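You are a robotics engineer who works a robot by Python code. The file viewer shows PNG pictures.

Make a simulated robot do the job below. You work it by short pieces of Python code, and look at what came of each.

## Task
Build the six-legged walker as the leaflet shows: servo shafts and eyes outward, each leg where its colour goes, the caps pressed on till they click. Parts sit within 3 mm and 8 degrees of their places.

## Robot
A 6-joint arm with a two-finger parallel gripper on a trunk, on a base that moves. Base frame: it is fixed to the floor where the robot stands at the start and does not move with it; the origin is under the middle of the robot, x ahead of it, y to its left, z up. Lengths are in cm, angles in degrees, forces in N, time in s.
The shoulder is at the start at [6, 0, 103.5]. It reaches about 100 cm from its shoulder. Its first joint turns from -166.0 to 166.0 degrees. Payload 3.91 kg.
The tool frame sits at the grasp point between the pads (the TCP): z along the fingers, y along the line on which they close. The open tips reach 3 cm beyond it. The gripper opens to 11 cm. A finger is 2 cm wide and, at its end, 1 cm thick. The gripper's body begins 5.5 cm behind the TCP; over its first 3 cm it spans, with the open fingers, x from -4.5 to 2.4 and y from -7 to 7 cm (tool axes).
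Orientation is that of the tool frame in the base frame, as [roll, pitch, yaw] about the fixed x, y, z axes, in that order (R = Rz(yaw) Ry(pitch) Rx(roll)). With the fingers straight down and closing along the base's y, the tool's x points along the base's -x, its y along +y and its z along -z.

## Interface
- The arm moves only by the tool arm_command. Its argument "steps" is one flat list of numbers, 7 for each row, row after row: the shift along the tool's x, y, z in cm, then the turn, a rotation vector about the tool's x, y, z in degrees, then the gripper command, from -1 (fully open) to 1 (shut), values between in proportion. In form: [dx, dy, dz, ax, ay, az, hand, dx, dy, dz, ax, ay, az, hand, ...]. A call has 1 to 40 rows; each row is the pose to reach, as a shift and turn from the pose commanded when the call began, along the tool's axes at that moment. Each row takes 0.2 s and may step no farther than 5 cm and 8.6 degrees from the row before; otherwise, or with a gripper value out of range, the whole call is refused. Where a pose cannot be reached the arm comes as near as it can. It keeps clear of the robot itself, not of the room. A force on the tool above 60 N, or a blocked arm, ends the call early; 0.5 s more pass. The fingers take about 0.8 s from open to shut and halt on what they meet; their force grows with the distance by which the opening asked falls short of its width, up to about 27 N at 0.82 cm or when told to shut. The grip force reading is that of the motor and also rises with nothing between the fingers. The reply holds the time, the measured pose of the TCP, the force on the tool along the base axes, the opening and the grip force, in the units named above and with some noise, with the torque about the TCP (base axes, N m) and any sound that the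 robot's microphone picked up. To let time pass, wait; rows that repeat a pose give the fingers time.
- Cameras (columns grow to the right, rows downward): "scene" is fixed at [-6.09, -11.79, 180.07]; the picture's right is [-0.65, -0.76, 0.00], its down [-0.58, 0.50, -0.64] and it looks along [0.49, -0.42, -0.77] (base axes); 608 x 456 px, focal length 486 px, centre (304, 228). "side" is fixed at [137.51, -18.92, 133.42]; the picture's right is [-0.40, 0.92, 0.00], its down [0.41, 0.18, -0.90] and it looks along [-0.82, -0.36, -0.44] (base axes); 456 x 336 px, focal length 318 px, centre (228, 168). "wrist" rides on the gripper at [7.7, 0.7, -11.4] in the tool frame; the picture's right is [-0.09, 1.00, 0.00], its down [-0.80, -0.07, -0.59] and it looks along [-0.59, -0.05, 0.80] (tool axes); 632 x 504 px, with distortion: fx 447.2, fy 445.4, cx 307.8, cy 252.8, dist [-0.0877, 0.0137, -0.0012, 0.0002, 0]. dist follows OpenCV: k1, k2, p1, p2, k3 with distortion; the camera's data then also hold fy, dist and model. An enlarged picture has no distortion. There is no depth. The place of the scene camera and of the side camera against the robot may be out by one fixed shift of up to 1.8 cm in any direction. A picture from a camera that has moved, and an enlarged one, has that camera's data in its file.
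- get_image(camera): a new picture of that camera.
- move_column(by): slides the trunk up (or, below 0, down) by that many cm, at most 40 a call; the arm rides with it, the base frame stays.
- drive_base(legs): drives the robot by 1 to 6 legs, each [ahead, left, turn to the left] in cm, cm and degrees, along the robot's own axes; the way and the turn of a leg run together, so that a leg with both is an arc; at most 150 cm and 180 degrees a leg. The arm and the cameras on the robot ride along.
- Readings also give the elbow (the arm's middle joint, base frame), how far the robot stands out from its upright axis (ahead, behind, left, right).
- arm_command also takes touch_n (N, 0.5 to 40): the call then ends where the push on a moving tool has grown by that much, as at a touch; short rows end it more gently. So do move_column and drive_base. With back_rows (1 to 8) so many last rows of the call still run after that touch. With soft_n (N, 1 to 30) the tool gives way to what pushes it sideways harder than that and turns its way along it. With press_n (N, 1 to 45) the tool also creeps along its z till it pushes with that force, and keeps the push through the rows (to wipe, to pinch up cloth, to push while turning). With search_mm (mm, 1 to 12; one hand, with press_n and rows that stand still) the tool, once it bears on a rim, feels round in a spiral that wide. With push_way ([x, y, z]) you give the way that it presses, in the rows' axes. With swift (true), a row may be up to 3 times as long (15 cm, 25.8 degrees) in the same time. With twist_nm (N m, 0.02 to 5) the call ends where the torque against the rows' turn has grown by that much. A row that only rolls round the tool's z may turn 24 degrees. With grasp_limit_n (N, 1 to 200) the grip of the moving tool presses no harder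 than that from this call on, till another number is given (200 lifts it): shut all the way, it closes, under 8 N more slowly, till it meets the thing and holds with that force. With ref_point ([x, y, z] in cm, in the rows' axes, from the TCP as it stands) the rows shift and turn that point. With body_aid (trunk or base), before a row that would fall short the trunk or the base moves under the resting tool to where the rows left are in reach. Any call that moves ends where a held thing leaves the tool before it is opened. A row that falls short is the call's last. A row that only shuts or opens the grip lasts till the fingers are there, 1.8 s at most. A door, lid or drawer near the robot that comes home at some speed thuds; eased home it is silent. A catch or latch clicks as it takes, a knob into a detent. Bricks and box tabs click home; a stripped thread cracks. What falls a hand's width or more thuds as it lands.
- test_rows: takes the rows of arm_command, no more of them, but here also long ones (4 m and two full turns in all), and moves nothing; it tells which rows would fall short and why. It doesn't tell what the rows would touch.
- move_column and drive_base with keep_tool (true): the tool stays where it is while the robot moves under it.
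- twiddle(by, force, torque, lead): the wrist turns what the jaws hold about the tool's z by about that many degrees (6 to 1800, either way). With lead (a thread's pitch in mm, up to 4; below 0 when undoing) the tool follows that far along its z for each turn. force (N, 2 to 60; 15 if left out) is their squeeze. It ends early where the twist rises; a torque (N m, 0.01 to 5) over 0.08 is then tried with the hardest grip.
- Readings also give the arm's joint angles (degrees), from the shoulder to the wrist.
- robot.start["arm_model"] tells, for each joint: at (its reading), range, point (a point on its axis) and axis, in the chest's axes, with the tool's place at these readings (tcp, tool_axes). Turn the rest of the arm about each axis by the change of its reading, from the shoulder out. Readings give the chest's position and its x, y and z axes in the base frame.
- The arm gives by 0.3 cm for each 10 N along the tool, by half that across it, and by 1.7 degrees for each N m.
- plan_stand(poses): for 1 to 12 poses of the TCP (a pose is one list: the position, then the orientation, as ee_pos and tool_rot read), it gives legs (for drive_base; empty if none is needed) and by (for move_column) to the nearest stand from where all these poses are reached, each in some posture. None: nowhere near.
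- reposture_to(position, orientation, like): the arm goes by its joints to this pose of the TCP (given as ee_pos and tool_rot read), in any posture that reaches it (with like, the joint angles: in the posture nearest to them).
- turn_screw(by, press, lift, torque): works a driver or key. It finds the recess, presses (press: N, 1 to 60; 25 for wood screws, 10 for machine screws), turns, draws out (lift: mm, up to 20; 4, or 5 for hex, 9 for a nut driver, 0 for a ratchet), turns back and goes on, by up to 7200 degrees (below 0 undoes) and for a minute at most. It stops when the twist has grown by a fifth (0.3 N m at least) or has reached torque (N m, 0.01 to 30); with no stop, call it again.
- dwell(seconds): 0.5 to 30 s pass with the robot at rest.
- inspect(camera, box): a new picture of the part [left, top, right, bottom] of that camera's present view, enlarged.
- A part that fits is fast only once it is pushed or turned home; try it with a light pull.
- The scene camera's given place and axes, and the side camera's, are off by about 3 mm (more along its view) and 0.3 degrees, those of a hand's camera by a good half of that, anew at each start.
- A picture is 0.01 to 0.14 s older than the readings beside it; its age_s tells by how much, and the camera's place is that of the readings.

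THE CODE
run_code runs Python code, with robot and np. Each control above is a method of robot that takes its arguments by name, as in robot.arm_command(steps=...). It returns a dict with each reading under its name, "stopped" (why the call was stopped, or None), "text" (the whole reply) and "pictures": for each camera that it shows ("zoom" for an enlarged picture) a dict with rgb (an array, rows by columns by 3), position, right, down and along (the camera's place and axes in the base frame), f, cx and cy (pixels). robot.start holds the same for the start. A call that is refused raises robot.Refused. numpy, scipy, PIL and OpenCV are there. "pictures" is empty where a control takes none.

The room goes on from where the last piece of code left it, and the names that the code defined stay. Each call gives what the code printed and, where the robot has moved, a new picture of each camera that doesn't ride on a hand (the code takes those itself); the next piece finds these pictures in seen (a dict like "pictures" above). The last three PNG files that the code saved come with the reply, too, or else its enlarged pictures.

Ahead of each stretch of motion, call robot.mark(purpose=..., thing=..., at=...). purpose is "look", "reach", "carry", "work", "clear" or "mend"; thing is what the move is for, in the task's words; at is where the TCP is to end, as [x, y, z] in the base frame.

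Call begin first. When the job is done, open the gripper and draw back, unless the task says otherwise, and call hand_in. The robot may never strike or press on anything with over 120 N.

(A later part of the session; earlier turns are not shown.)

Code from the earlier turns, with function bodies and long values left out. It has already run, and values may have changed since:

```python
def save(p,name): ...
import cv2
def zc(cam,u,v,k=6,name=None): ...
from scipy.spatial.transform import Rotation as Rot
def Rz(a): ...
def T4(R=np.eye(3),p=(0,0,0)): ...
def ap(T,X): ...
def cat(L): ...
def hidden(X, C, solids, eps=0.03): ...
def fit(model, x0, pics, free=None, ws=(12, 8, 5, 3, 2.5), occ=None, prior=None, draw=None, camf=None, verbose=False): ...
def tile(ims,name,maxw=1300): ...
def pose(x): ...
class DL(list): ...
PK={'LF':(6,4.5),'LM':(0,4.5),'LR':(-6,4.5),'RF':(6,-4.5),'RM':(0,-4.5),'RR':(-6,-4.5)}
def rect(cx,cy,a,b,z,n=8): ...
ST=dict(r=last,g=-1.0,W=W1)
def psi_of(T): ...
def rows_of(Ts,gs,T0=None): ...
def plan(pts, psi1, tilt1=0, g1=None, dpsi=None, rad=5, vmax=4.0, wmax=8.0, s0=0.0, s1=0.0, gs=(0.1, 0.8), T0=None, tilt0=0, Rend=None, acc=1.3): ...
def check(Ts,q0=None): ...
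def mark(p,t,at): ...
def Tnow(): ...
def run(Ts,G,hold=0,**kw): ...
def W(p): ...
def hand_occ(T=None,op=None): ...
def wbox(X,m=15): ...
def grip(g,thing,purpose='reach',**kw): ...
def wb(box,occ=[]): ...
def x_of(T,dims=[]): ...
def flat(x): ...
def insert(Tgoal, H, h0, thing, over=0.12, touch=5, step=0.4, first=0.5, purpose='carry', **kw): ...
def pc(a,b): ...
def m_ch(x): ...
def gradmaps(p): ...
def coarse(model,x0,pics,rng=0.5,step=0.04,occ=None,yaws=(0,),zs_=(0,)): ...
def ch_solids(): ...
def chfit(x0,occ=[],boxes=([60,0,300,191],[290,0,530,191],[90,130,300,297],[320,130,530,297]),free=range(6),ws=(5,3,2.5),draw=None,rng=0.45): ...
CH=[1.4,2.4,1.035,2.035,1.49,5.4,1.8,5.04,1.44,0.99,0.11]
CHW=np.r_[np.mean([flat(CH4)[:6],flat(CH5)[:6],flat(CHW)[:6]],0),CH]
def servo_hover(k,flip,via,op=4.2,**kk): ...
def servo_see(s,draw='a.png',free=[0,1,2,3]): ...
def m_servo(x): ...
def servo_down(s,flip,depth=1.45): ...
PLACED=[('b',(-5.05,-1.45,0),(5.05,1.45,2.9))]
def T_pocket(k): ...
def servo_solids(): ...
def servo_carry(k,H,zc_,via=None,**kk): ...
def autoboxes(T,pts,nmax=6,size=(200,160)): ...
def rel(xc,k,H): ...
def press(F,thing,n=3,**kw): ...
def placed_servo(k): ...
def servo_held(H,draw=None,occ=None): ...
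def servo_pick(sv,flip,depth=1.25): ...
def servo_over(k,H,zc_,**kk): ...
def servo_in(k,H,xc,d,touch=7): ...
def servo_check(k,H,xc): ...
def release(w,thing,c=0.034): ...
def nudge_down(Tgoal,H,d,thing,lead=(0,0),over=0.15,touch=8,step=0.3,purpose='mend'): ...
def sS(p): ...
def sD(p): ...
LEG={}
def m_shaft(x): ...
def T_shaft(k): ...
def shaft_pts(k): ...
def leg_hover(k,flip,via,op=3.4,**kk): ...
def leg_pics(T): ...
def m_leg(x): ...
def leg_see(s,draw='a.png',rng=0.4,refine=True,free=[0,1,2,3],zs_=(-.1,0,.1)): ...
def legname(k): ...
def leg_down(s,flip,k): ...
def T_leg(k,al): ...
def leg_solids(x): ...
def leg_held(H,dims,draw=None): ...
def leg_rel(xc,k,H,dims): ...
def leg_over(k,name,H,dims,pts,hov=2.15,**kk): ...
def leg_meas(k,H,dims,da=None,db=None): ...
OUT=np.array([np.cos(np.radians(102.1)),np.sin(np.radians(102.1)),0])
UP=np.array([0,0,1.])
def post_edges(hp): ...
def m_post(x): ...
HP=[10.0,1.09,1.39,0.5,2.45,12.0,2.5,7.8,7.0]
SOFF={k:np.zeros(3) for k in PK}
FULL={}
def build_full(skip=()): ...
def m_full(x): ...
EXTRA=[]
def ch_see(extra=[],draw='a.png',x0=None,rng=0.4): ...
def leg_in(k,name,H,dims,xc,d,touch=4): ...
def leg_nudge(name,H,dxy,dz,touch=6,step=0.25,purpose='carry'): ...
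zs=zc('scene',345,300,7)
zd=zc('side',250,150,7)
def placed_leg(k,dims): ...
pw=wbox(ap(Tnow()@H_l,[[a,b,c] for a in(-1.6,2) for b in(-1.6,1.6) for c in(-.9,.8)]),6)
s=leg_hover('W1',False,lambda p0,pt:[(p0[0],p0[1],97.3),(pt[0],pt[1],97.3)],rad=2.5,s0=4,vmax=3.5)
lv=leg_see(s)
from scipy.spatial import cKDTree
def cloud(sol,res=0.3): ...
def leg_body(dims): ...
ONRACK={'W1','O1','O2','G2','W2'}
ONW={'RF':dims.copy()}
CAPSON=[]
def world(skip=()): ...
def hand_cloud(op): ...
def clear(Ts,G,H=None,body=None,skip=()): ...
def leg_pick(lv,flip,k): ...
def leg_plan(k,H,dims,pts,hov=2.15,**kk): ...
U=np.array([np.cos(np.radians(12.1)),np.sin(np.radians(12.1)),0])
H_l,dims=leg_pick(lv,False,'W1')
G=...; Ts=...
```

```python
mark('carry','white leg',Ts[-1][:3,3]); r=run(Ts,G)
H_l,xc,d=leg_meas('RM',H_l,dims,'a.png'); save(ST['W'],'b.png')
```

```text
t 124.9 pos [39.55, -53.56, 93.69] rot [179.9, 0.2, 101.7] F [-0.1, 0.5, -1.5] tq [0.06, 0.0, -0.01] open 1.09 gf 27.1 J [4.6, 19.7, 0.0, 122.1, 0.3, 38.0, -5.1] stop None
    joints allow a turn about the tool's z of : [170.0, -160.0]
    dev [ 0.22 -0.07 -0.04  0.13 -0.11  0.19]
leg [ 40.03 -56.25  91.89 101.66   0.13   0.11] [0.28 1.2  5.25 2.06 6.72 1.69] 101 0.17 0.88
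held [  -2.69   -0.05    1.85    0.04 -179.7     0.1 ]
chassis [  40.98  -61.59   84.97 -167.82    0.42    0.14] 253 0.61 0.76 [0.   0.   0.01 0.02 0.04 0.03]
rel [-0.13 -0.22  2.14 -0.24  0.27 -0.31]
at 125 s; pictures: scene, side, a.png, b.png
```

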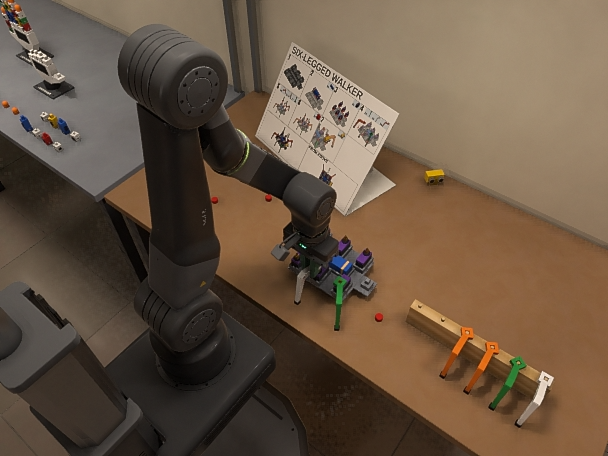

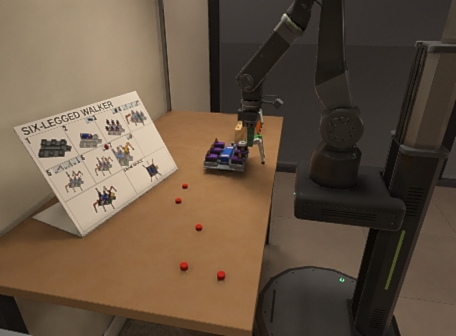

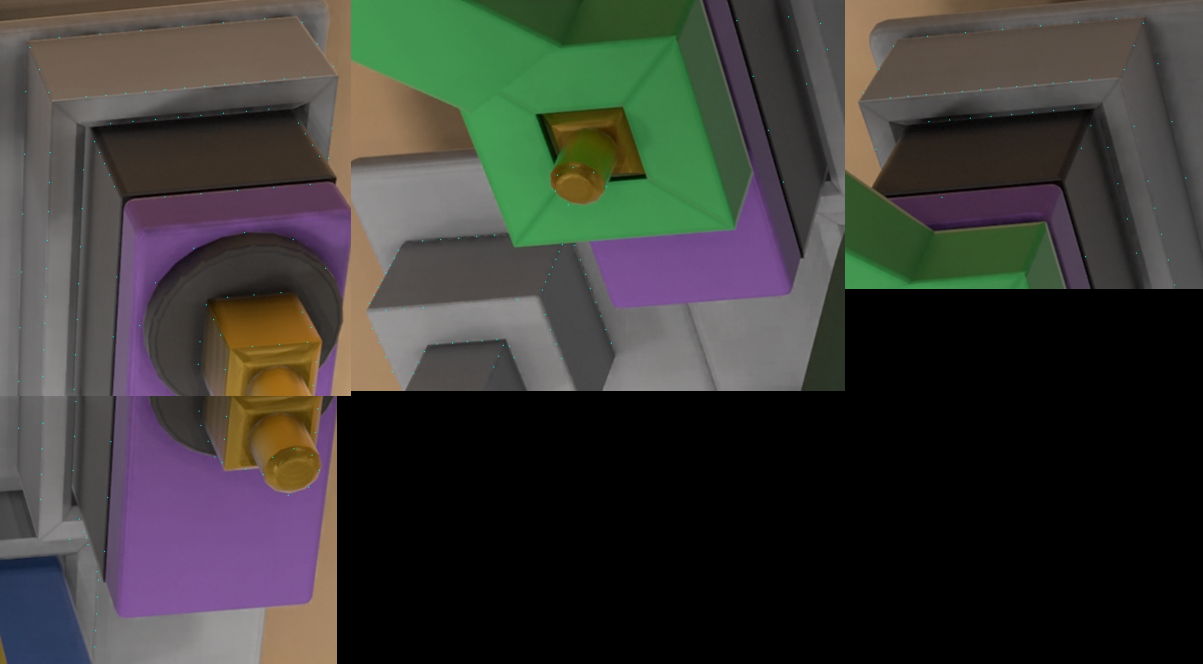

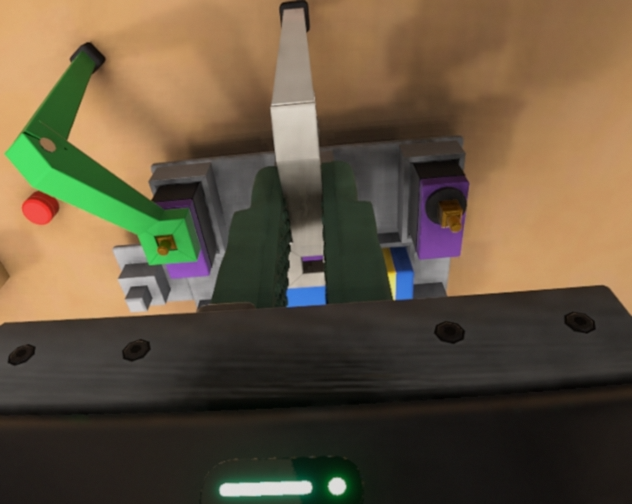

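```python
def leg_in(k,name,H,dims,xc,d,touch=6,lead=(0,0)):
    Tg=pose(flat(xc))@T4(np.eye(3),SOFF[k])@T_leg(k,dims[0])@T4(np.eye(3),(lead[0],lead[1],0))
    r=insert(Tg,H,d[2],name,over=0.2,first=0.35,touch=touch,step=0.3)
    return leg_meas(k,H,dims,None,'a.png')
H_l,xc,d=leg_in('RM','white leg',H_l,dims,xc,d,lead=(0.05,0.03))
```

```text
t 126.8 pos [39.17, -53.31, 92.52] rot [179.9, 0.3, 101.7] F [1.5, -0.7, 0.6] tq [-0.04, -0.08, 0.02] open 1.09 gf 26.3 J [5.5, 21.6, 0.0, 122.9, 0.4, 35.3, -6.1] stop stopped in row 7: the force on the tool changed by as much as was asked; the commanded pose now lies on the row's line, as far along as the tool got
    joints allow a turn about the tool's z of : [180.0, -160.0]
    stopped in row 7 : the force on the tool changed by as much as was asked; the commanded pose now lies on the row's line, as far along as the tool got
leg [ 39.64 -55.98  90.66 101.71   0.14   0.16] [0.28 1.2  5.25 2.06 6.72 1.69] 100 0.15 0.91
held [  -2.68   -0.05    1.83   -0.02 -179.7     0.1 ]
chassis [  41.02  -61.44   84.9  -167.9     0.39    0.08] 224 0.64 0.72 [0.   0.   0.01 0.02 0.04 0.02]
rel [ 0.09  0.2   0.99 -0.12  0.22 -0.22]
at 127 s; pictures: scene, side, a.png
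```

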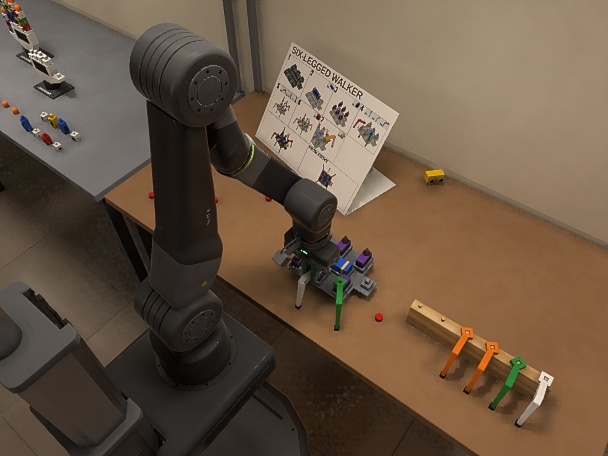

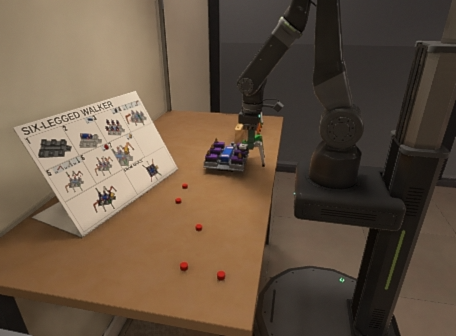

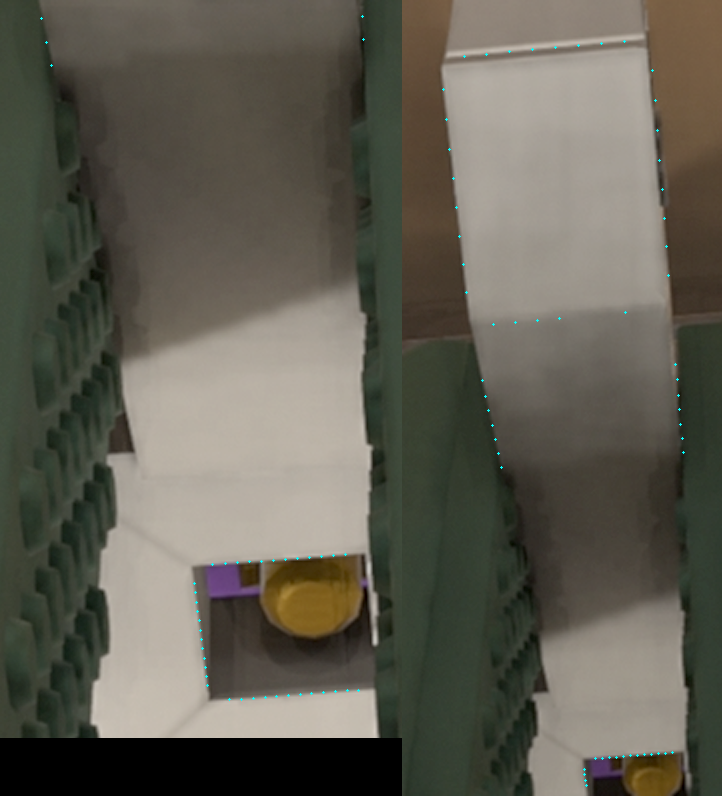

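```python
r=leg_nudge('white leg',H_l,(-0.04,-0.15),0.99+0.2)
H_l,xc,d=leg_meas('RM',H_l,dims,None,'a.png')
```

```text
t 128.7 pos [39.27, -53.47, 91.67] rot [179.9, 0.2, 101.7] F [0.5, -0.2, 1.2] tq [0.04, -0.01, 0.0] open 1.09 gf 26.9 J [5.1, 23.3, 0.0, 123.1, 0.3, 33.5, -5.6] stop stopped in row 6: the force on the tool changed by as much as was asked; the commanded pose now lies on the row's line, as far along as the tool got
    joints allow a turn about the tool's z of : [180.0, -160.0]
    stopped in row 6 : the force on the tool changed by as much as was asked; the commanded pose now lies on the row's line, as far along as the tool got
leg [ 39.77 -56.15  89.81 101.65   0.19   0.05] [0.28 1.2  5.25 2.06 6.72 1.69] 98 0.18 0.87
held [  -2.69   -0.05    1.84    0.02 -179.7     0.1 ]
chassis [  40.91  -61.51   85.06 -168.31    0.9    -0.23] 248 0.69 0.71 [0.   0.   0.01 0.03 0.05 0.04]
rel [-0.1   0.06  0.03  0.24 -0.04 -0.85]
at 129 s; pictures: scene, side, a.png
```

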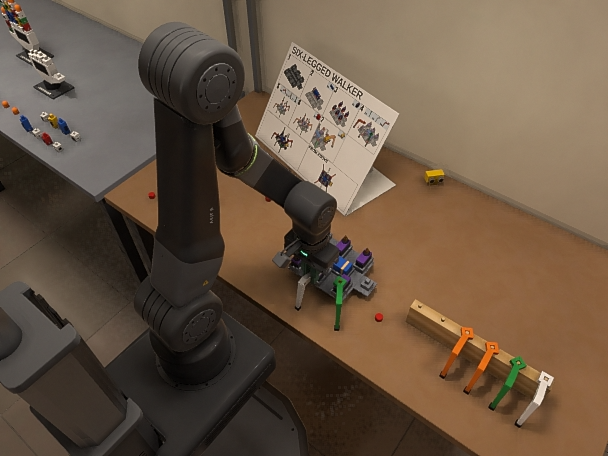

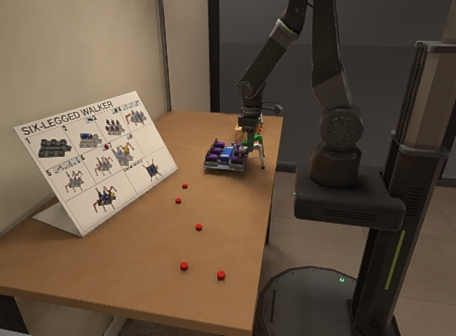

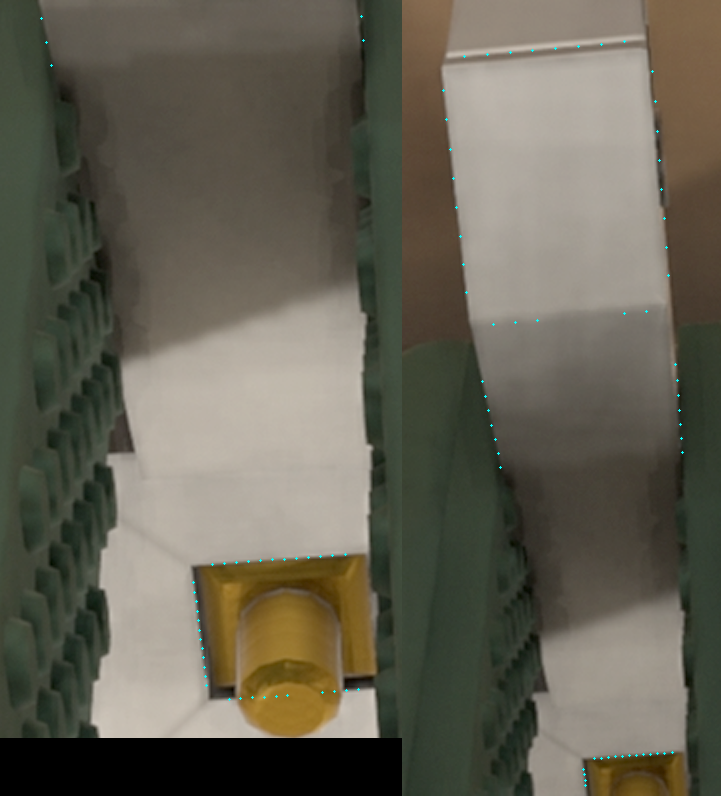

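```python
def build_full(servos=False):
    _,P,Tn,sol=m_ch(np.r_[np.zeros(6),CH]); E=[(P,Tn)]; sol=list(sol)
    k=np.ones(len(P),bool)
    for cx,cy in PK.values(): k&=~((np.abs(P[:,0]-cx)<1.2)&(np.abs(P[:,1]-cy)<2.2))
    k&=~((np.abs(P[:,0])<5.2)&(np.abs(P[:,1])<1.6)); E=[(P[k],Tn[k])]
    for cx,cy in PK.values(): E+=[rect(cx,cy,1.4,2.4,1.49,11),rect(cx,cy,1.4,2.4,0,7)]
    e,s_=post_edges(HP); E+=e; sol+=s_+PLACED[:7]
    P,Tn=cat(E); FULL['m']=(P,Tn,sol)
build_full()
def ch_see(extra=[],draw='a.png',x0=None,rng=0.4):
    x0=np.array(CHW[:6]) if x0 is None else np.array(x0[:6]); x0[4:6]=0.08
    occ=[('T',pose(x0),EXTRA)]+extra; T,P,_,sol=m_full(x0); C=W(ST['W'])['position']; Pw=ap(T,P)
    vis=~hidden(Pw,C,occ+hand_occ()+[('T',T,sol)])
    PC=[wb(b,occ) for b in autoboxes(T,P[vis],nmax=7,size=(150,120))]; ST['PC']=PC; ims=DL()
    x=coarse(m_full,x0,PC,rng=rng,step=0.03,zs_=(-.14,-.07,0,.07,.14),yaws=(-.3,0,.3))
    x,info=fit(m_full,x,PC,free=[0,1,2,3],ws=(7,5,3,2.5),draw=ims); print('chassis',x[:6],info['n'],info['med'],info['inl'],info.get('sd'))
    if draw: tile([cv2.resize(i,None,fx=.45,fy=.45,interpolation=cv2.INTER_AREA) for i in ims],draw,1500)
    return x
H_l,xc,d=leg_meas('RM',H_l,dims,'c.png')
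r=release(3.2,'white leg'); placed_leg('RM',dims); ONW['RM']=dims.copy()
s=leg_hover('O1',False,lambda p0,pt:[(p0[0],p0[1],97.5),(pt[0],pt[1],97.5)],rad=2.5,s0=4,vmax=4)
lv=leg_see(s); print(lv[:4]-s[:4])
```

```text
leg [ 39.77 -56.15  89.81 101.65   0.19   0.05] [0.28 1.2  5.25 2.06 6.72 1.69] 97 0.15 0.87
held [  -2.69   -0.05    1.84    0.02 -179.7     0.1 ]
chassis [  40.96  -61.52   84.93 -167.84    0.08    0.08] 172 0.54 0.93 [0.   0.   0.   0.03]
rel [-0.    0.02  0.07 -0.23  0.27 -0.03]
t 129.4 pos [39.11, -53.48, 91.58] rot [179.9, 0.1, 101.7] F [-0.2, -0.4, 0.2] tq [0.0, 0.0, 0.02] open 3.19 gf 0.0 J [5.3, 23.4, 0.0, 123.1, 0.3, 33.5, -5.8] stop None
    mean force : [0.53, -0.45, 0.58]
    joints allow a turn about the tool's z of : [180.0, -160.0]
    dev [-0.13  0.   -0.06 -0.02  0.09 -0.04]
rows 14 ik err 0.0 q end [ 45.  43.  78.  -0.  59. -45.] min [  5.  15.  78.  -0.  35. -45.] max [ 45.  43. 123.   0.  61.  -5.]
t 133.5 pos [7.48, -66.42, 95.05] rot [179.9, -0.2, 102.2] F [0.2, 0.9, 0.4] tq [-0.03, 0.0, 0.02] open 3.32 gf 0.1 J [44.6, 42.9, 0.0, 78.2, -0.3, 59.0, -45.2] stop None
    joints allow a turn about the tool's z of : [210.0, -120.0]
    dev [ 0.07 -0.08  0.1  -0.03  0.21 -0.03]
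leg [  7.86 -68.7   89.71 102.02   0.     0.  ] [31.96  1.19  5.31  2.07  6.71  1.67] 277 0.18 0.92
[-0.08  0.15 -0.   -0.15]
at 133 s; pictures: scene, side, c.png, a.png
```

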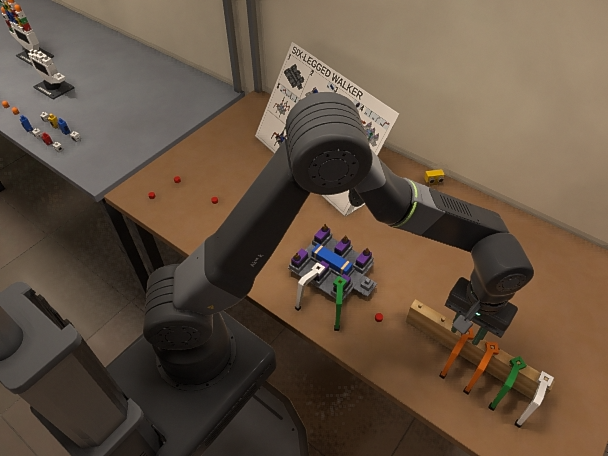

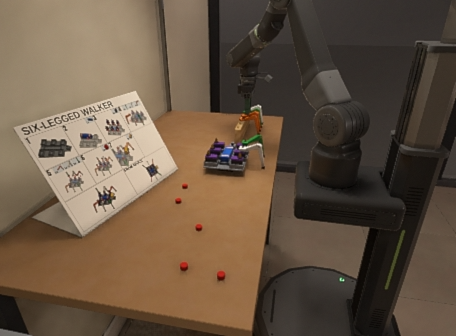

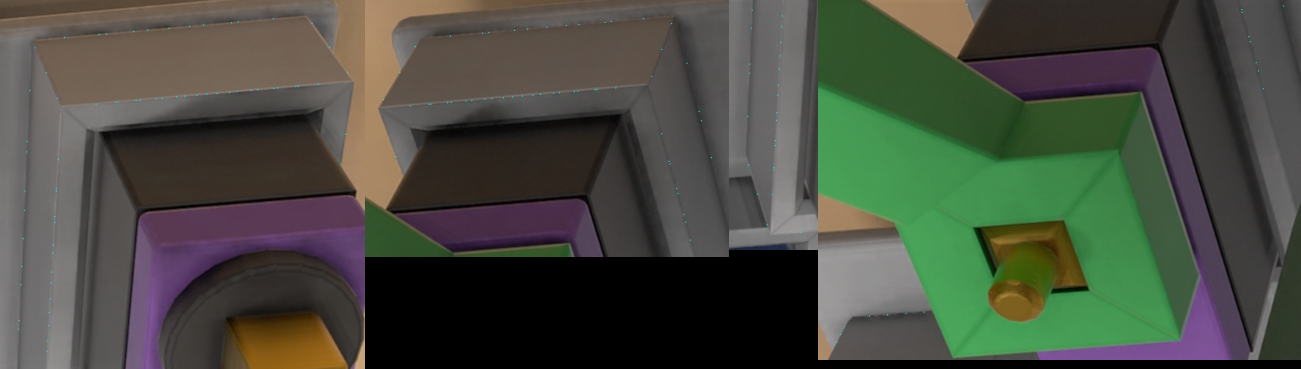

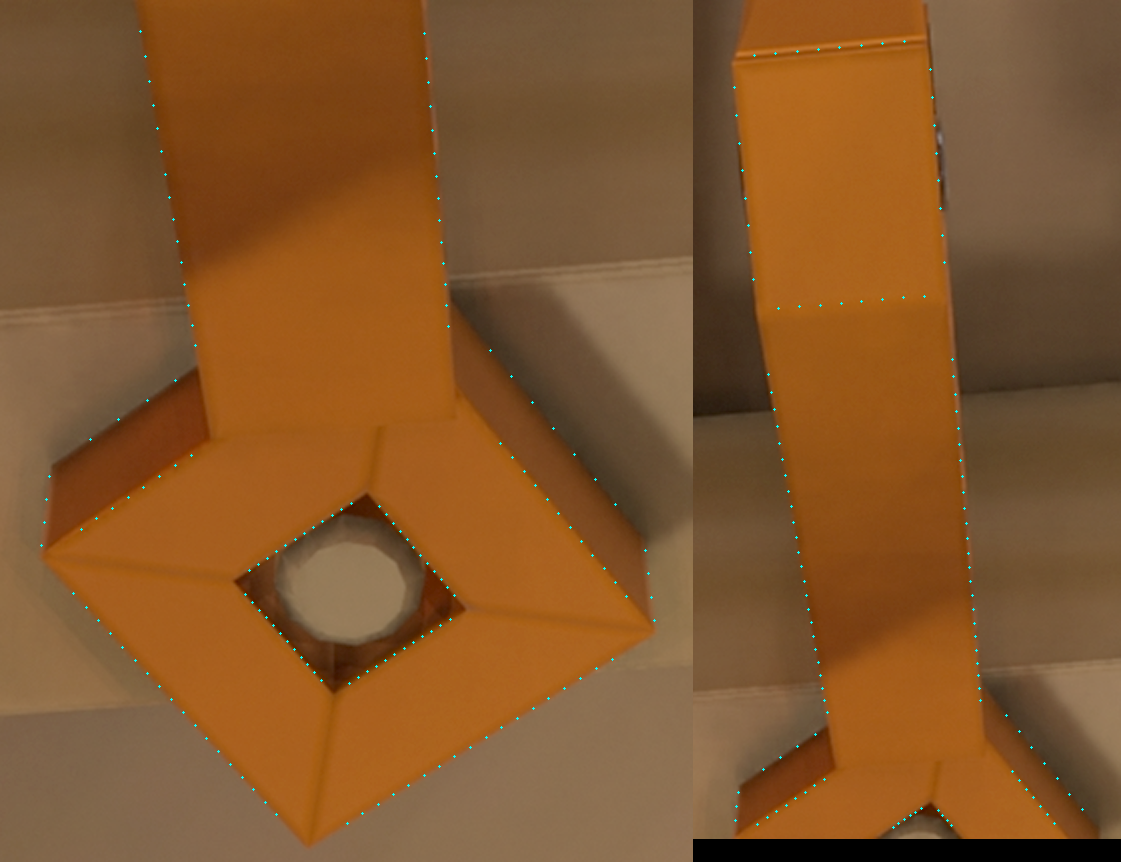

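```python
H_l,dims=leg_pick(lv,False,'O1')
Ts,G=leg_plan('RR',H_l,dims,lambda p0,pt:[p0+6*UP,pt-20*U+1*OUT+9.8*UP,pt+1*OUT+1*U+9.8*UP,pt+2*UP],rad=[3,6,5,1.5],s0=6,s1=2.5,vmax=3.5,acc=1.0)
c=clear(Ts,G,H_l,leg_body(dims))
if c[2:-3].min()>1.4:
    mark('carry','orange leg',Ts[-1][:3,3]); r=run(Ts,G)
    H_l,xc,d=leg_meas('RR',H_l,dims,'a.png'); save(ST['W'],'c.png')
```

```text
t 134.6 pos [7.42, -66.28, 91.49] rot [179.9, -0.4, 102.3] F [-1.0, 0.5, 0.1] tq [0.02, -0.03, -0.04] open 2.9 gf 0.1 J [44.8, 45.9, 0.0, 79.6, -0.3, 54.8, -45.4] stop None
    joints allow a turn about the tool's z of : [210.0, -120.0]
    dev [ 0.1  -0.06  0.01 -0.09  0.38 -0.27]
leg [  7.86 -68.72  89.77 101.91   0.     0.  ] [31.92  1.19  5.31  2.06  6.74  1.68] 280 0.21 0.92
t 135.4 pos [7.4, -66.3, 91.51] rot [179.8, -0.4, 102.3] F [-0.7, 0.1, 0.1] tq [-0.02, 0.02, -0.02] open 1.09 gf 26.7 J [44.8, 46.0, 0.0, 79.5, -0.3, 54.9, -45.4] stop None
    mean force : [0.07, 0.07, -0.05]
    joints allow a turn about the tool's z of : [210.0, -120.0]
    dev [ 0.03 -0.05  0.03 -0.12  0.21 -0.14]
leg [  7.88 -68.72  89.78 101.9    0.     0.  ] [31.92  1.19  5.31  2.06  6.74  1.68] 112 0.18 0.95
H [  -2.54   -0.08    1.68    0.24 -179.96   -0.19] [  -2.52   -0.07    1.68    0.32 -179.9    -0.3 ]
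rows 20 ik err 0.0 q end [-11.  19. 123.   0.  38.  41.] min [-12.   5.  79.  -0.  38. -45.] max [ 45.  45. 123.   0.  61.  41.]
clearance [0.6 2.  4.1 6.5 7.6 8.5 9.  6.1 3.7 3.  3.4 3.1 2.9 3.6 6.1 7.2 4.4 2.4 1.  0.4]
every row is in reach
clearance [0.6 2.  4.1 6.5 7.6 8.5 9.  6.1 3.7 3.  3.4 3.1 2.9 3.6 6.1 7.2 4.4 2.4 1.  0.4]
t 140.6 pos [46.58, -52.58, 93.52] rot [179.8, 0.1, 70.6] F [0.3, -0.1, 0.4] tq [0.01, 0.01, -0.01] open 1.09 gf 27.1 J [-10.1, 19.1, 0.0, 123.5, 0.3, 37.2, 40.8] stop None
    joints allow a turn about the tool's z of : [130.0, -210.0]
    dev [-0.06 -0.02 -0.08 -0.06 -0.34 -0.08]
leg [ 45.65 -54.95  91.88  70.37  -0.03   0.17] [31.92  1.19  5.31  2.06  6.74  1.68] 111 0.23 0.94
held [  -2.53   -0.07    1.68    0.17 -179.9    -0.3 ]
chassis [  40.84  -61.63   84.79 -167.95    0.08    0.08] 58 0.27 0.97 [0.11 0.07 0.14 0.04]
rel [ 0.08 -0.08  2.28  0.23  0.08  0.14]
at 141 s; pictures: scene, side, b.png, a.png, c.png
```

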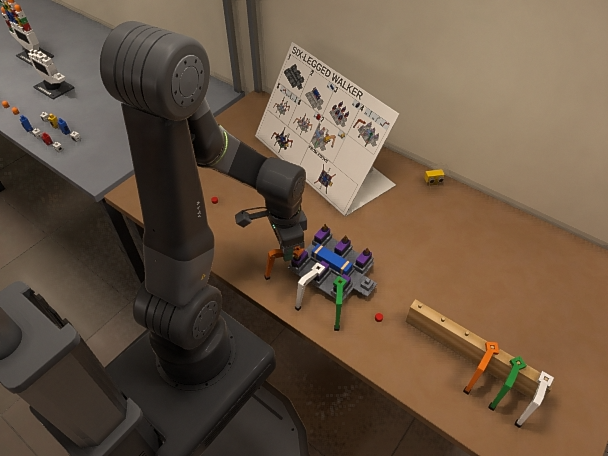

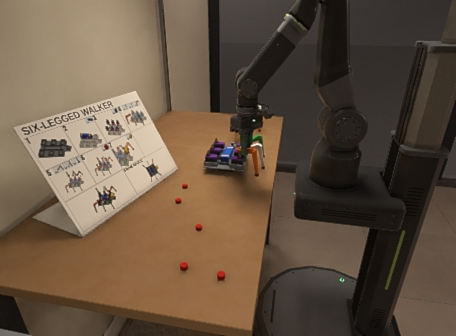

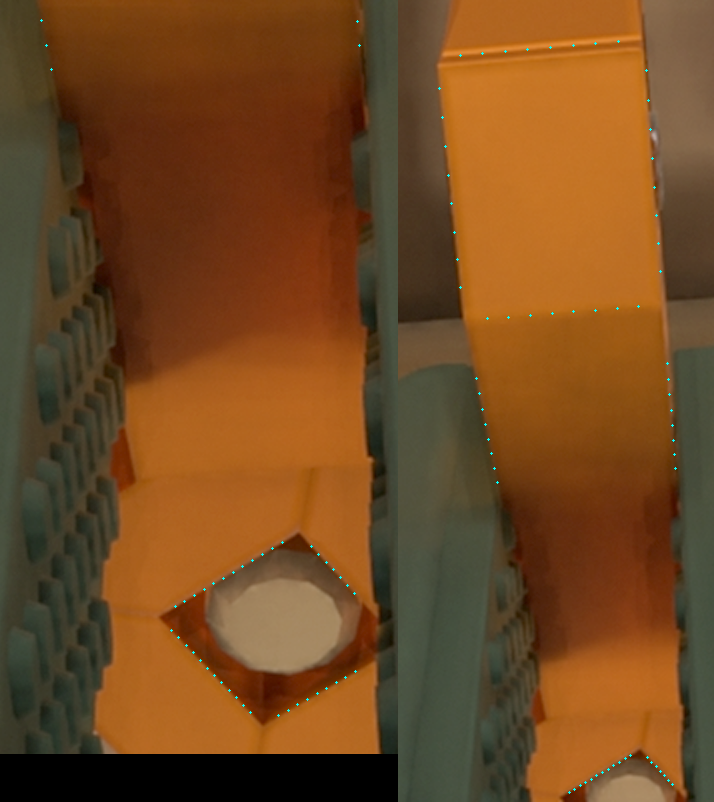

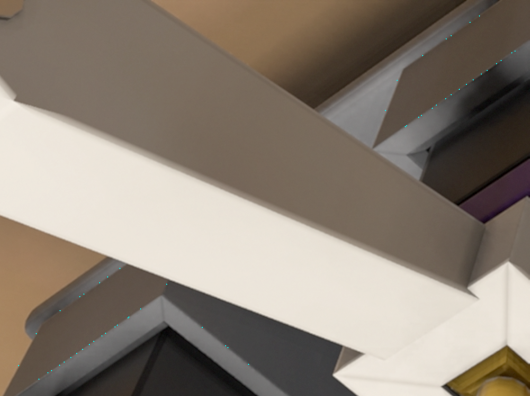

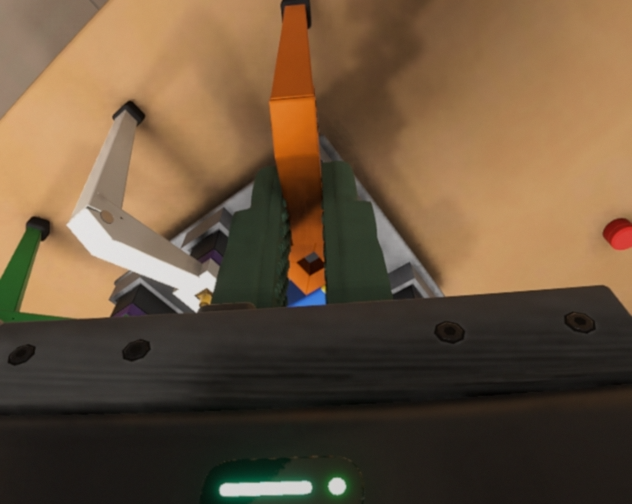

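```python
occ=[('T',pose(CHW),EXTRA),('T',Tnow()@H_l,leg_solids(np.r_[np.zeros(6),dims]))]
PC=[wb(b,occ) for b in ([100,230,220,325],[160,180,260,270],[365,225,460,305],[290,120,380,190])]
x0=np.r_[CHW[:4],.08,.08]; x=coarse(m_full,x0,PC,rng=0.3,step=0.03,zs_=(-.14,-.07,0,.07,.14)); ims=DL()
x,info=fit(m_full,x,PC,free=[0,1,2,3],ws=(7,5,3,2.5),draw=ims); print(x,info); print('rel',leg_rel(x,'RR',H_l,dims)); xc=x
tile([cv2.resize(i,None,fx=.5,fy=.5,interpolation=cv2.INTER_AREA) for i in ims],'a.png')
zs=zc('scene',297,252,12); zd=zc('side',243,152,10); tile([zs['rgb'],zd['rgb']],'b.png')
```

```text
[  40.97  -61.55   84.95 -167.94    0.08    0.08] {'n': 94, 'med': 0.48, 'inl': 0.96, 'sd': array([0.01, 0.  , 0.01, 0.03])}
rel [-0.04  0.01  2.12  0.23  0.08  0.14]
at 141 s; pictures: a.png, b.png
```

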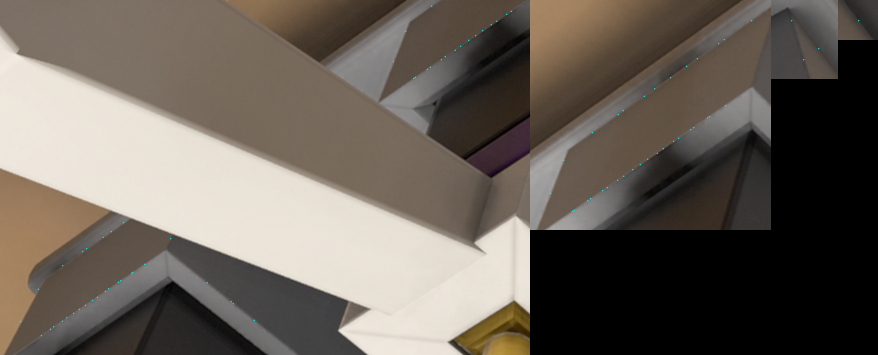

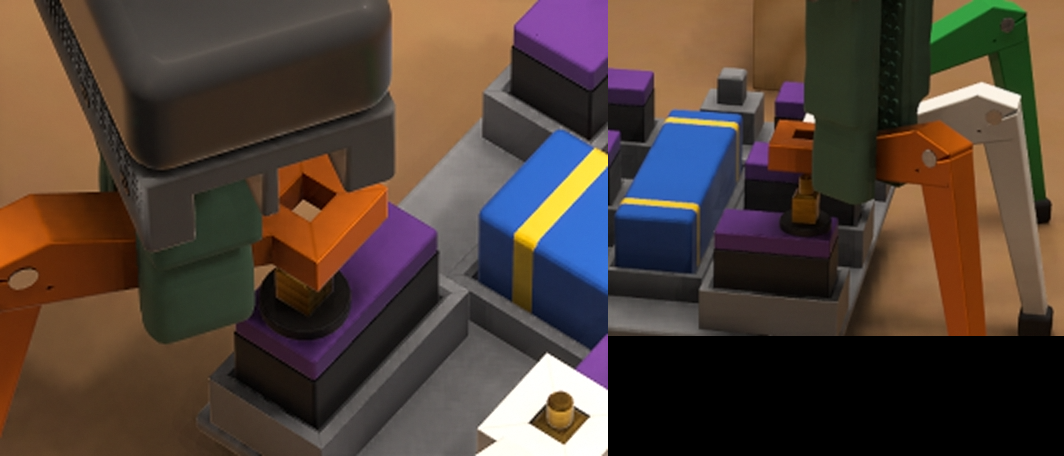

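```python
def ch_boxes(boxes,extra,x0=None,draw=None):
    occ=[('T',pose(CHW),EXTRA)]+extra; PC=[wb(b,occ) for b in boxes]; x0=np.r_[CHW[:4],.08,.08]; ims=DL()
    x=coarse(m_full,x0,PC,rng=0.3,step=0.03,zs_=(-.14,-.07,0,.07,.14))
    x,info=fit(m_full,x,PC,free=[0,1,2,3],ws=(7,5,3,2.5),draw=ims); print('chassis',x,info)
    if draw: tile([cv2.resize(i,None,fx=.5,fy=.5,interpolation=cv2.INTER_AREA) for i in ims],draw)
    return x
d=leg_rel(xc,'RR',H_l,dims); SOFF['RR']=np.array([0,-0.02,0])
Tg=pose(flat(xc))@T4(np.eye(3),SOFF['RR'])@T_leg('RR',dims[0])
r=insert(Tg,H_l,d[2],'orange leg',over=0.2,first=0.35,touch=6,step=0.3)
H_l=leg_held(H_l,dims,'a.png')
xc=ch_boxes(([80,250,200,330],[140,190,250,290],[370,235,480,305]),[('T',Tnow()@H_l,leg_solids(np.r_[np.zeros(6),dims]))]); d=leg_rel(xc,'RR',H_l,dims); print('rel',d)
zs=zc('scene',297,252,12); zd=zc('side',243,152,10); tile([zs['rgb'],zd['rgb']],'b.png')
```

```text
t 143.1 pos [46.66, -52.54, 91.57] rot [179.8, 0.0, 70.6] F [-0.5, -0.2, 0.8] tq [0.05, -0.02, -0.04] open 1.09 gf 27.0 J [-10.1, 22.9, 0.0, 124.5, 0.4, 32.6, 40.8] stop stopped in row 9: the force on the tool changed by as much as was asked; the commanded pose now lies on the row's line, as far along as the tool got
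    joints allow a turn about the tool's z of : [130.0, -210.0]
    stopped in row 9 : the force on the tool changed by as much as was asked; the commanded pose now lies on the row's line, as far along as the tool got
leg [ 45.75 -54.93  89.86  70.4   -0.08   0.23] [31.92  1.19  5.31  2.06  6.74  1.68] 111 0.23 0.94
held [  -2.54   -0.07    1.7     0.13 -179.9    -0.3 ]
chassis [  40.86  -61.63   84.76 -167.82    0.08    0.08] {'n': 68, 'med': 0.34, 'inl': 0.97, 'sd': array([0.06, 0.05, 0.09, 0.1 ])}
rel [ 0.12 -0.17  0.28  0.14  0.03  0.2 ]
at 143 s; pictures: scene, side, a.png, b.png
```

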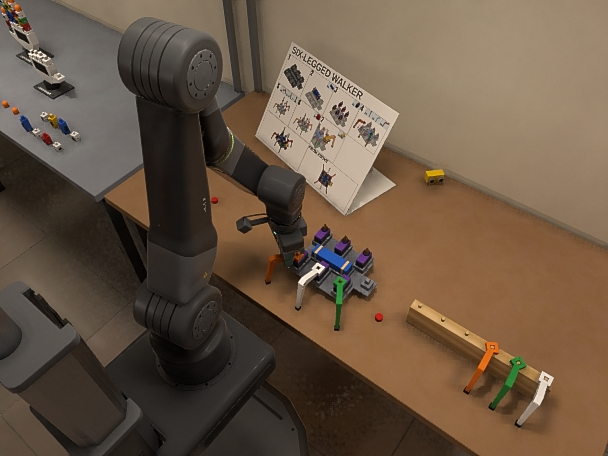

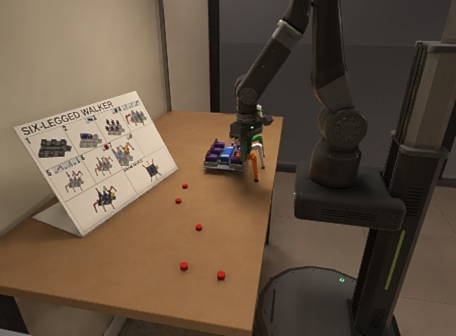

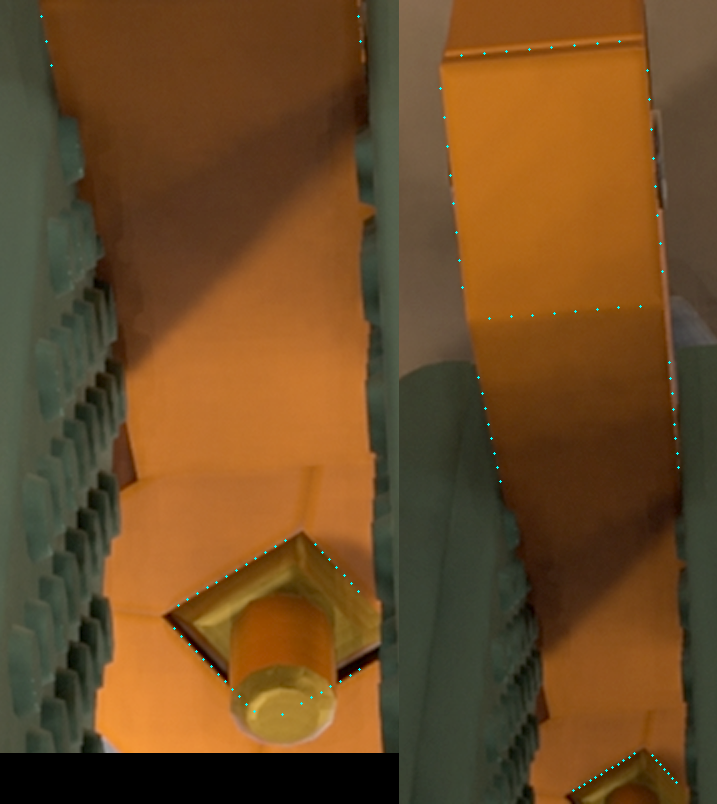

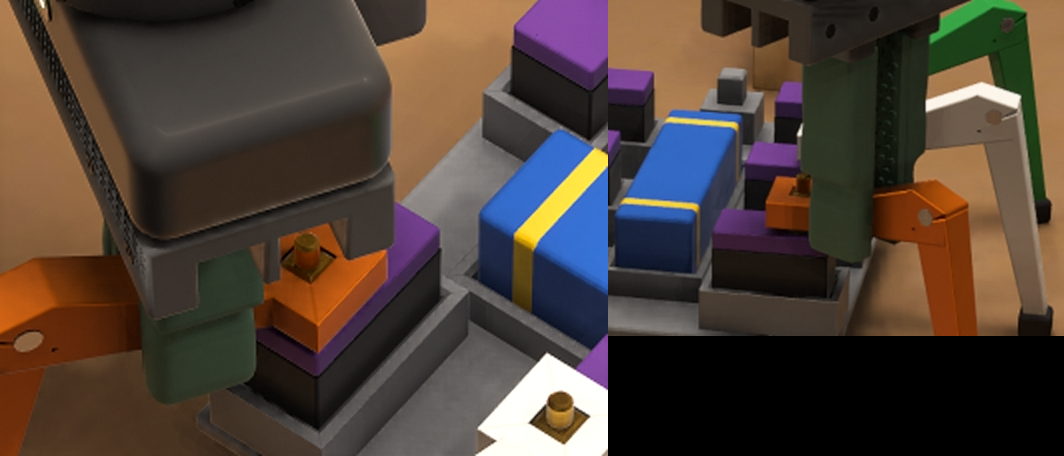

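```python
r=release(3.2,'orange leg'); placed_leg('RR',dims); ONW['RR']=dims.copy()
for k in('O2','G2','W2'): LEG[k][1]+=0.12
s=leg_hover('O2',True,lambda p0,pt:[(p0[0],p0[1],97.8),(pt[0],pt[1],97.8)],rad=2.5,s0=4.5,vmax=4,dpsi=-150)
lv=leg_see(s); print(lv[:4]-s[:4]); save(ST['W'],'b.png')
```

```text
t 143.6 pos [46.56, -52.47, 91.43] rot [179.9, -0.1, 70.6] F [-0.3, 1.0, -0.7] tq [-0.04, 0.03, 0.04] open 3.2 gf 0.1 J [-10.2, 22.9, 0.0, 124.6, 0.4, 32.5, 40.8] stop None
    mean force : [-0.26, -0.32, 0.4]
    joints allow a turn about the tool's z of : [130.0, -210.0]
    dev [-0.05  0.08 -0.06  0.11  0.05 -0.03]
rows 23 ik err 0.0 q end [ 49.  48.  69.  -0.  63. 131.] min [-10.  13.  69.  -0.  35.  41.] max [ 49.  48. 124.   0.  66. 131.]
t 149.3 pos [1.96, -67.06, 94.76] rot [-179.5, 0.1, -78.2] F [0.1, 0.1, -0.4] tq [-0.02, 0.0, 0.02] open 3.29 gf 0.2 J [49.0, 47.6, 0.0, 69.4, 0.1, 63.3, 130.6] stop None
    joints allow a turn about the tool's z of : [40.0, -300.0]
    dev [-0.12  0.19 -0.15  0.44 -0.12  0.14]
leg [  2.77 -69.95  89.74 102.47   0.     0.  ] [31.71  1.22  5.3   2.07  6.7   1.68] 219 0.17 0.96
[ 0.13 -0.06  0.03  0.53]
at 149 s; pictures: scene, side, a.png, b.png
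```

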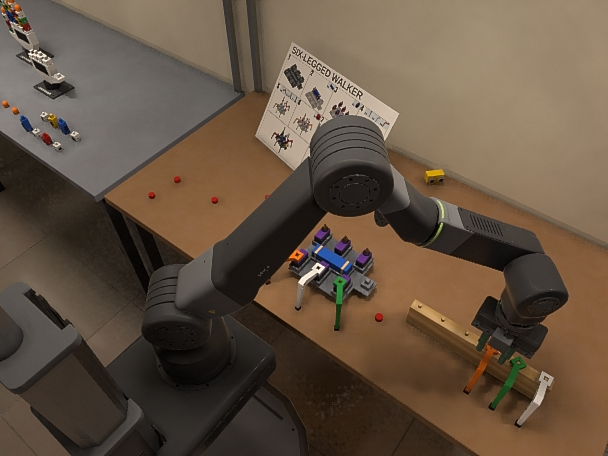

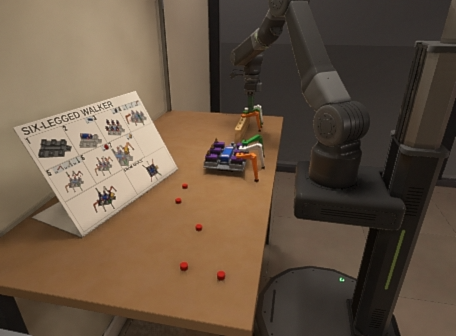

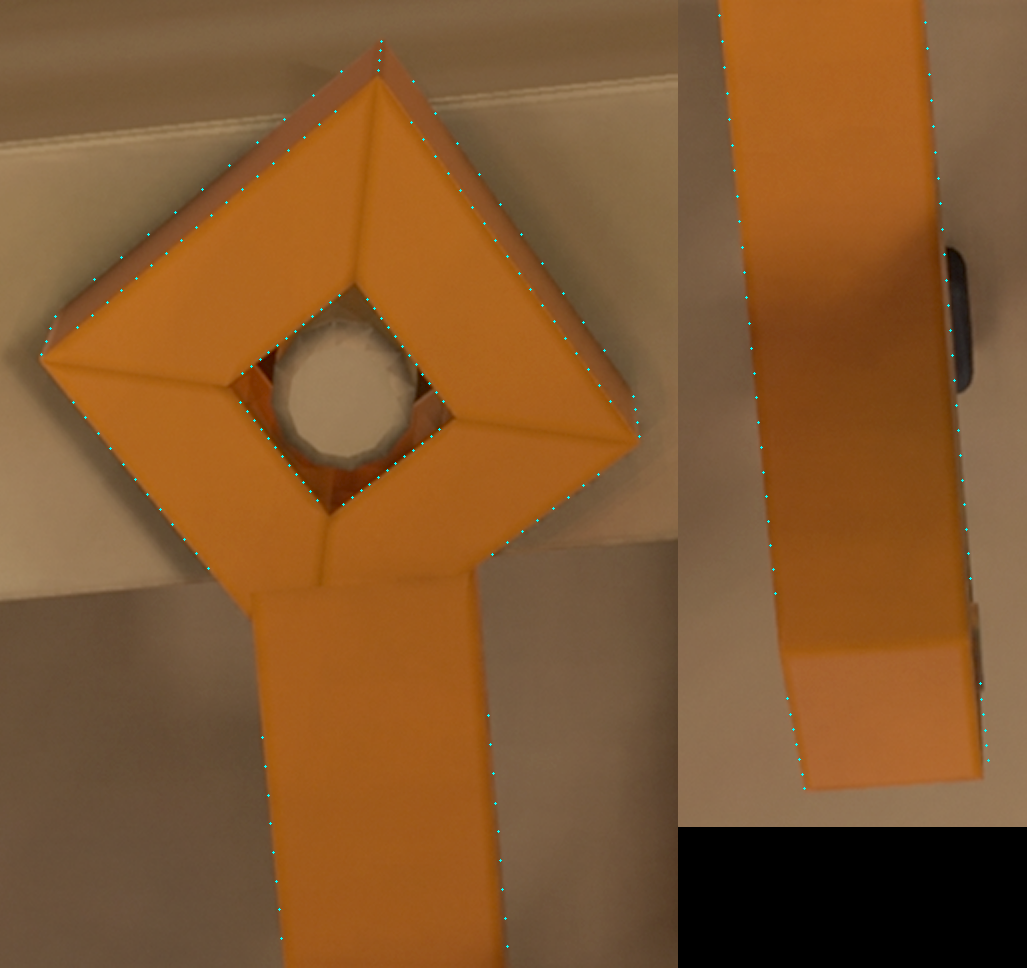

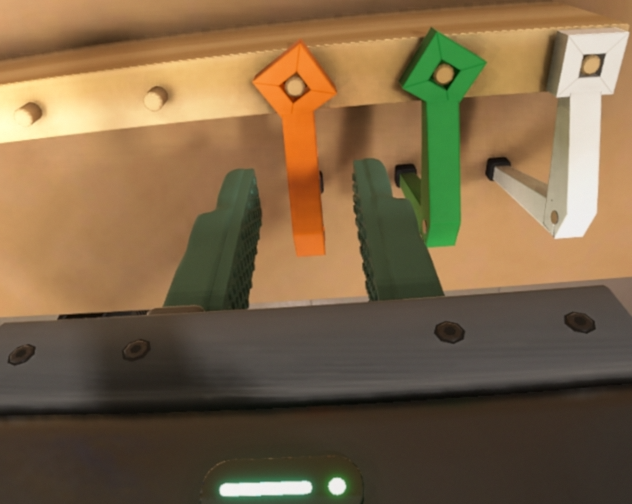

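```python
H_l,dims=leg_pick(lv,True,'O2')
Ts,G=leg_plan('LF',H_l,dims,lambda p0,pt:[p0+6*UP,p0+6*U+10.8*UP,pt-3*U-1*OUT+7*UP,pt+2*UP],rad=[3,5,5,1.5],s0=7,s1=2.5,vmax=3.5,acc=1.0,dpsi=148)
c=clear(Ts,G,H_l,leg_body(dims))
if c[2:-3].min()>1.4:
    mark('carry','orange leg',Ts[-1][:3,3]); r=run(Ts,G)
    H_l,xc,d=leg_meas('LF',H_l,dims,'a.png'); save(ST['W'],'c.png')
```

```text
t 150.5 pos [2.21, -67.24, 91.5] rot [179.7, 0.0, -77.6] F [-0.4, -0.5, -0.5] tq [0.01, 0.02, 0.0] open 2.88 gf 0.0 J [48.5, 49.9, 0.0, 71.4, -0.3, 58.4, 130.8] stop None
    joints allow a turn about the tool's z of : [40.0, -300.0]
    dev [ 0.07  0.08 -0.03 -0.32  0.01  0.12]
leg [  2.71 -69.97  89.74 102.31   0.     0.  ] [32.    1.19  5.3   2.07  6.7   1.68] 202 0.18 0.99
t 151.5 pos [2.17, -67.26, 91.5] rot [179.7, 0.0, -77.6] F [-0.7, -1.1, 0.3] tq [-0.01, 0.02, -0.01] open 1.1 gf 27.5 J [48.5, 49.9, 0.0, 71.3, -0.3, 58.5, 130.9] stop None
    mean force : [0.05, 0.01, 0.02]
    joints allow a turn about the tool's z of : [40.0, -300.0]
    dev [-0.01  0.02  0.05 -0.16 -0.05  0.06]
leg [  2.8  -69.93  89.78 101.75   0.     0.  ] [32.    1.19  5.3   2.07  6.7   1.68] 136 0.38 0.93
H [   2.79    0.07    1.74 -179.9   179.84    0.01] [   2.78   -0.04    1.72 -179.37  179.76   -0.02]
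rows 25 ik err 0.0 q end [12. 36. 93.  0. 50. 18.] min [12. 32. 70. -0. 50. 18.] max [ 49.  49.  93.   0.  67. 131.]
clearance [0.5 2.  4.1 5.8 6.5 6.3 5.8 5.  4.3 3.9 3.7 3.6 3.5 3.5 3.7 4.4 5.4 6.5 8.  7.4 6.2 4.2 2.4 1.  0.4]
every row is in reach
clearance [0.5 2.  4.1 5.8 6.5 6.3 5.8 5.  4.3 3.9 3.7 3.6 3.5 3.5 3.7 4.4 5.4 6.5 8.  7.4 6.2 4.2 2.4 1.  0.4]
t 157.0 pos [35.34, -70.76, 93.61] rot [179.6, 0.0, 70.5] F [-0.5, -0.6, 0.4] tq [0.03, -0.02, 0.02] open 1.1 gf 27.0 J [12.4, 36.4, 0.0, 93.2, 0.6, 50.2, 18.2] stop None
    joints allow a turn about the tool's z of : [150.0, -190.0]
    dev [-0.03 -0.01 -0.04 -0.18  0.03  0.26]
leg [  36.24  -68.19   91.9  -109.78    0.09    0.02] [32.    1.19  5.3   2.07  6.7   1.68] 135 0.39 0.97
held [   2.79   -0.04    1.72 -179.63  179.76   -0.02]
chassis [  40.88  -61.45   84.91 -167.81    0.08    0.08] 186 0.54 0.84 [0.   0.   0.01 0.02]
rel [ 0.07  0.11  2.19  0.03 -0.02  0.04]
at 157 s; pictures: scene, side, b.png, a.png, c.png
```

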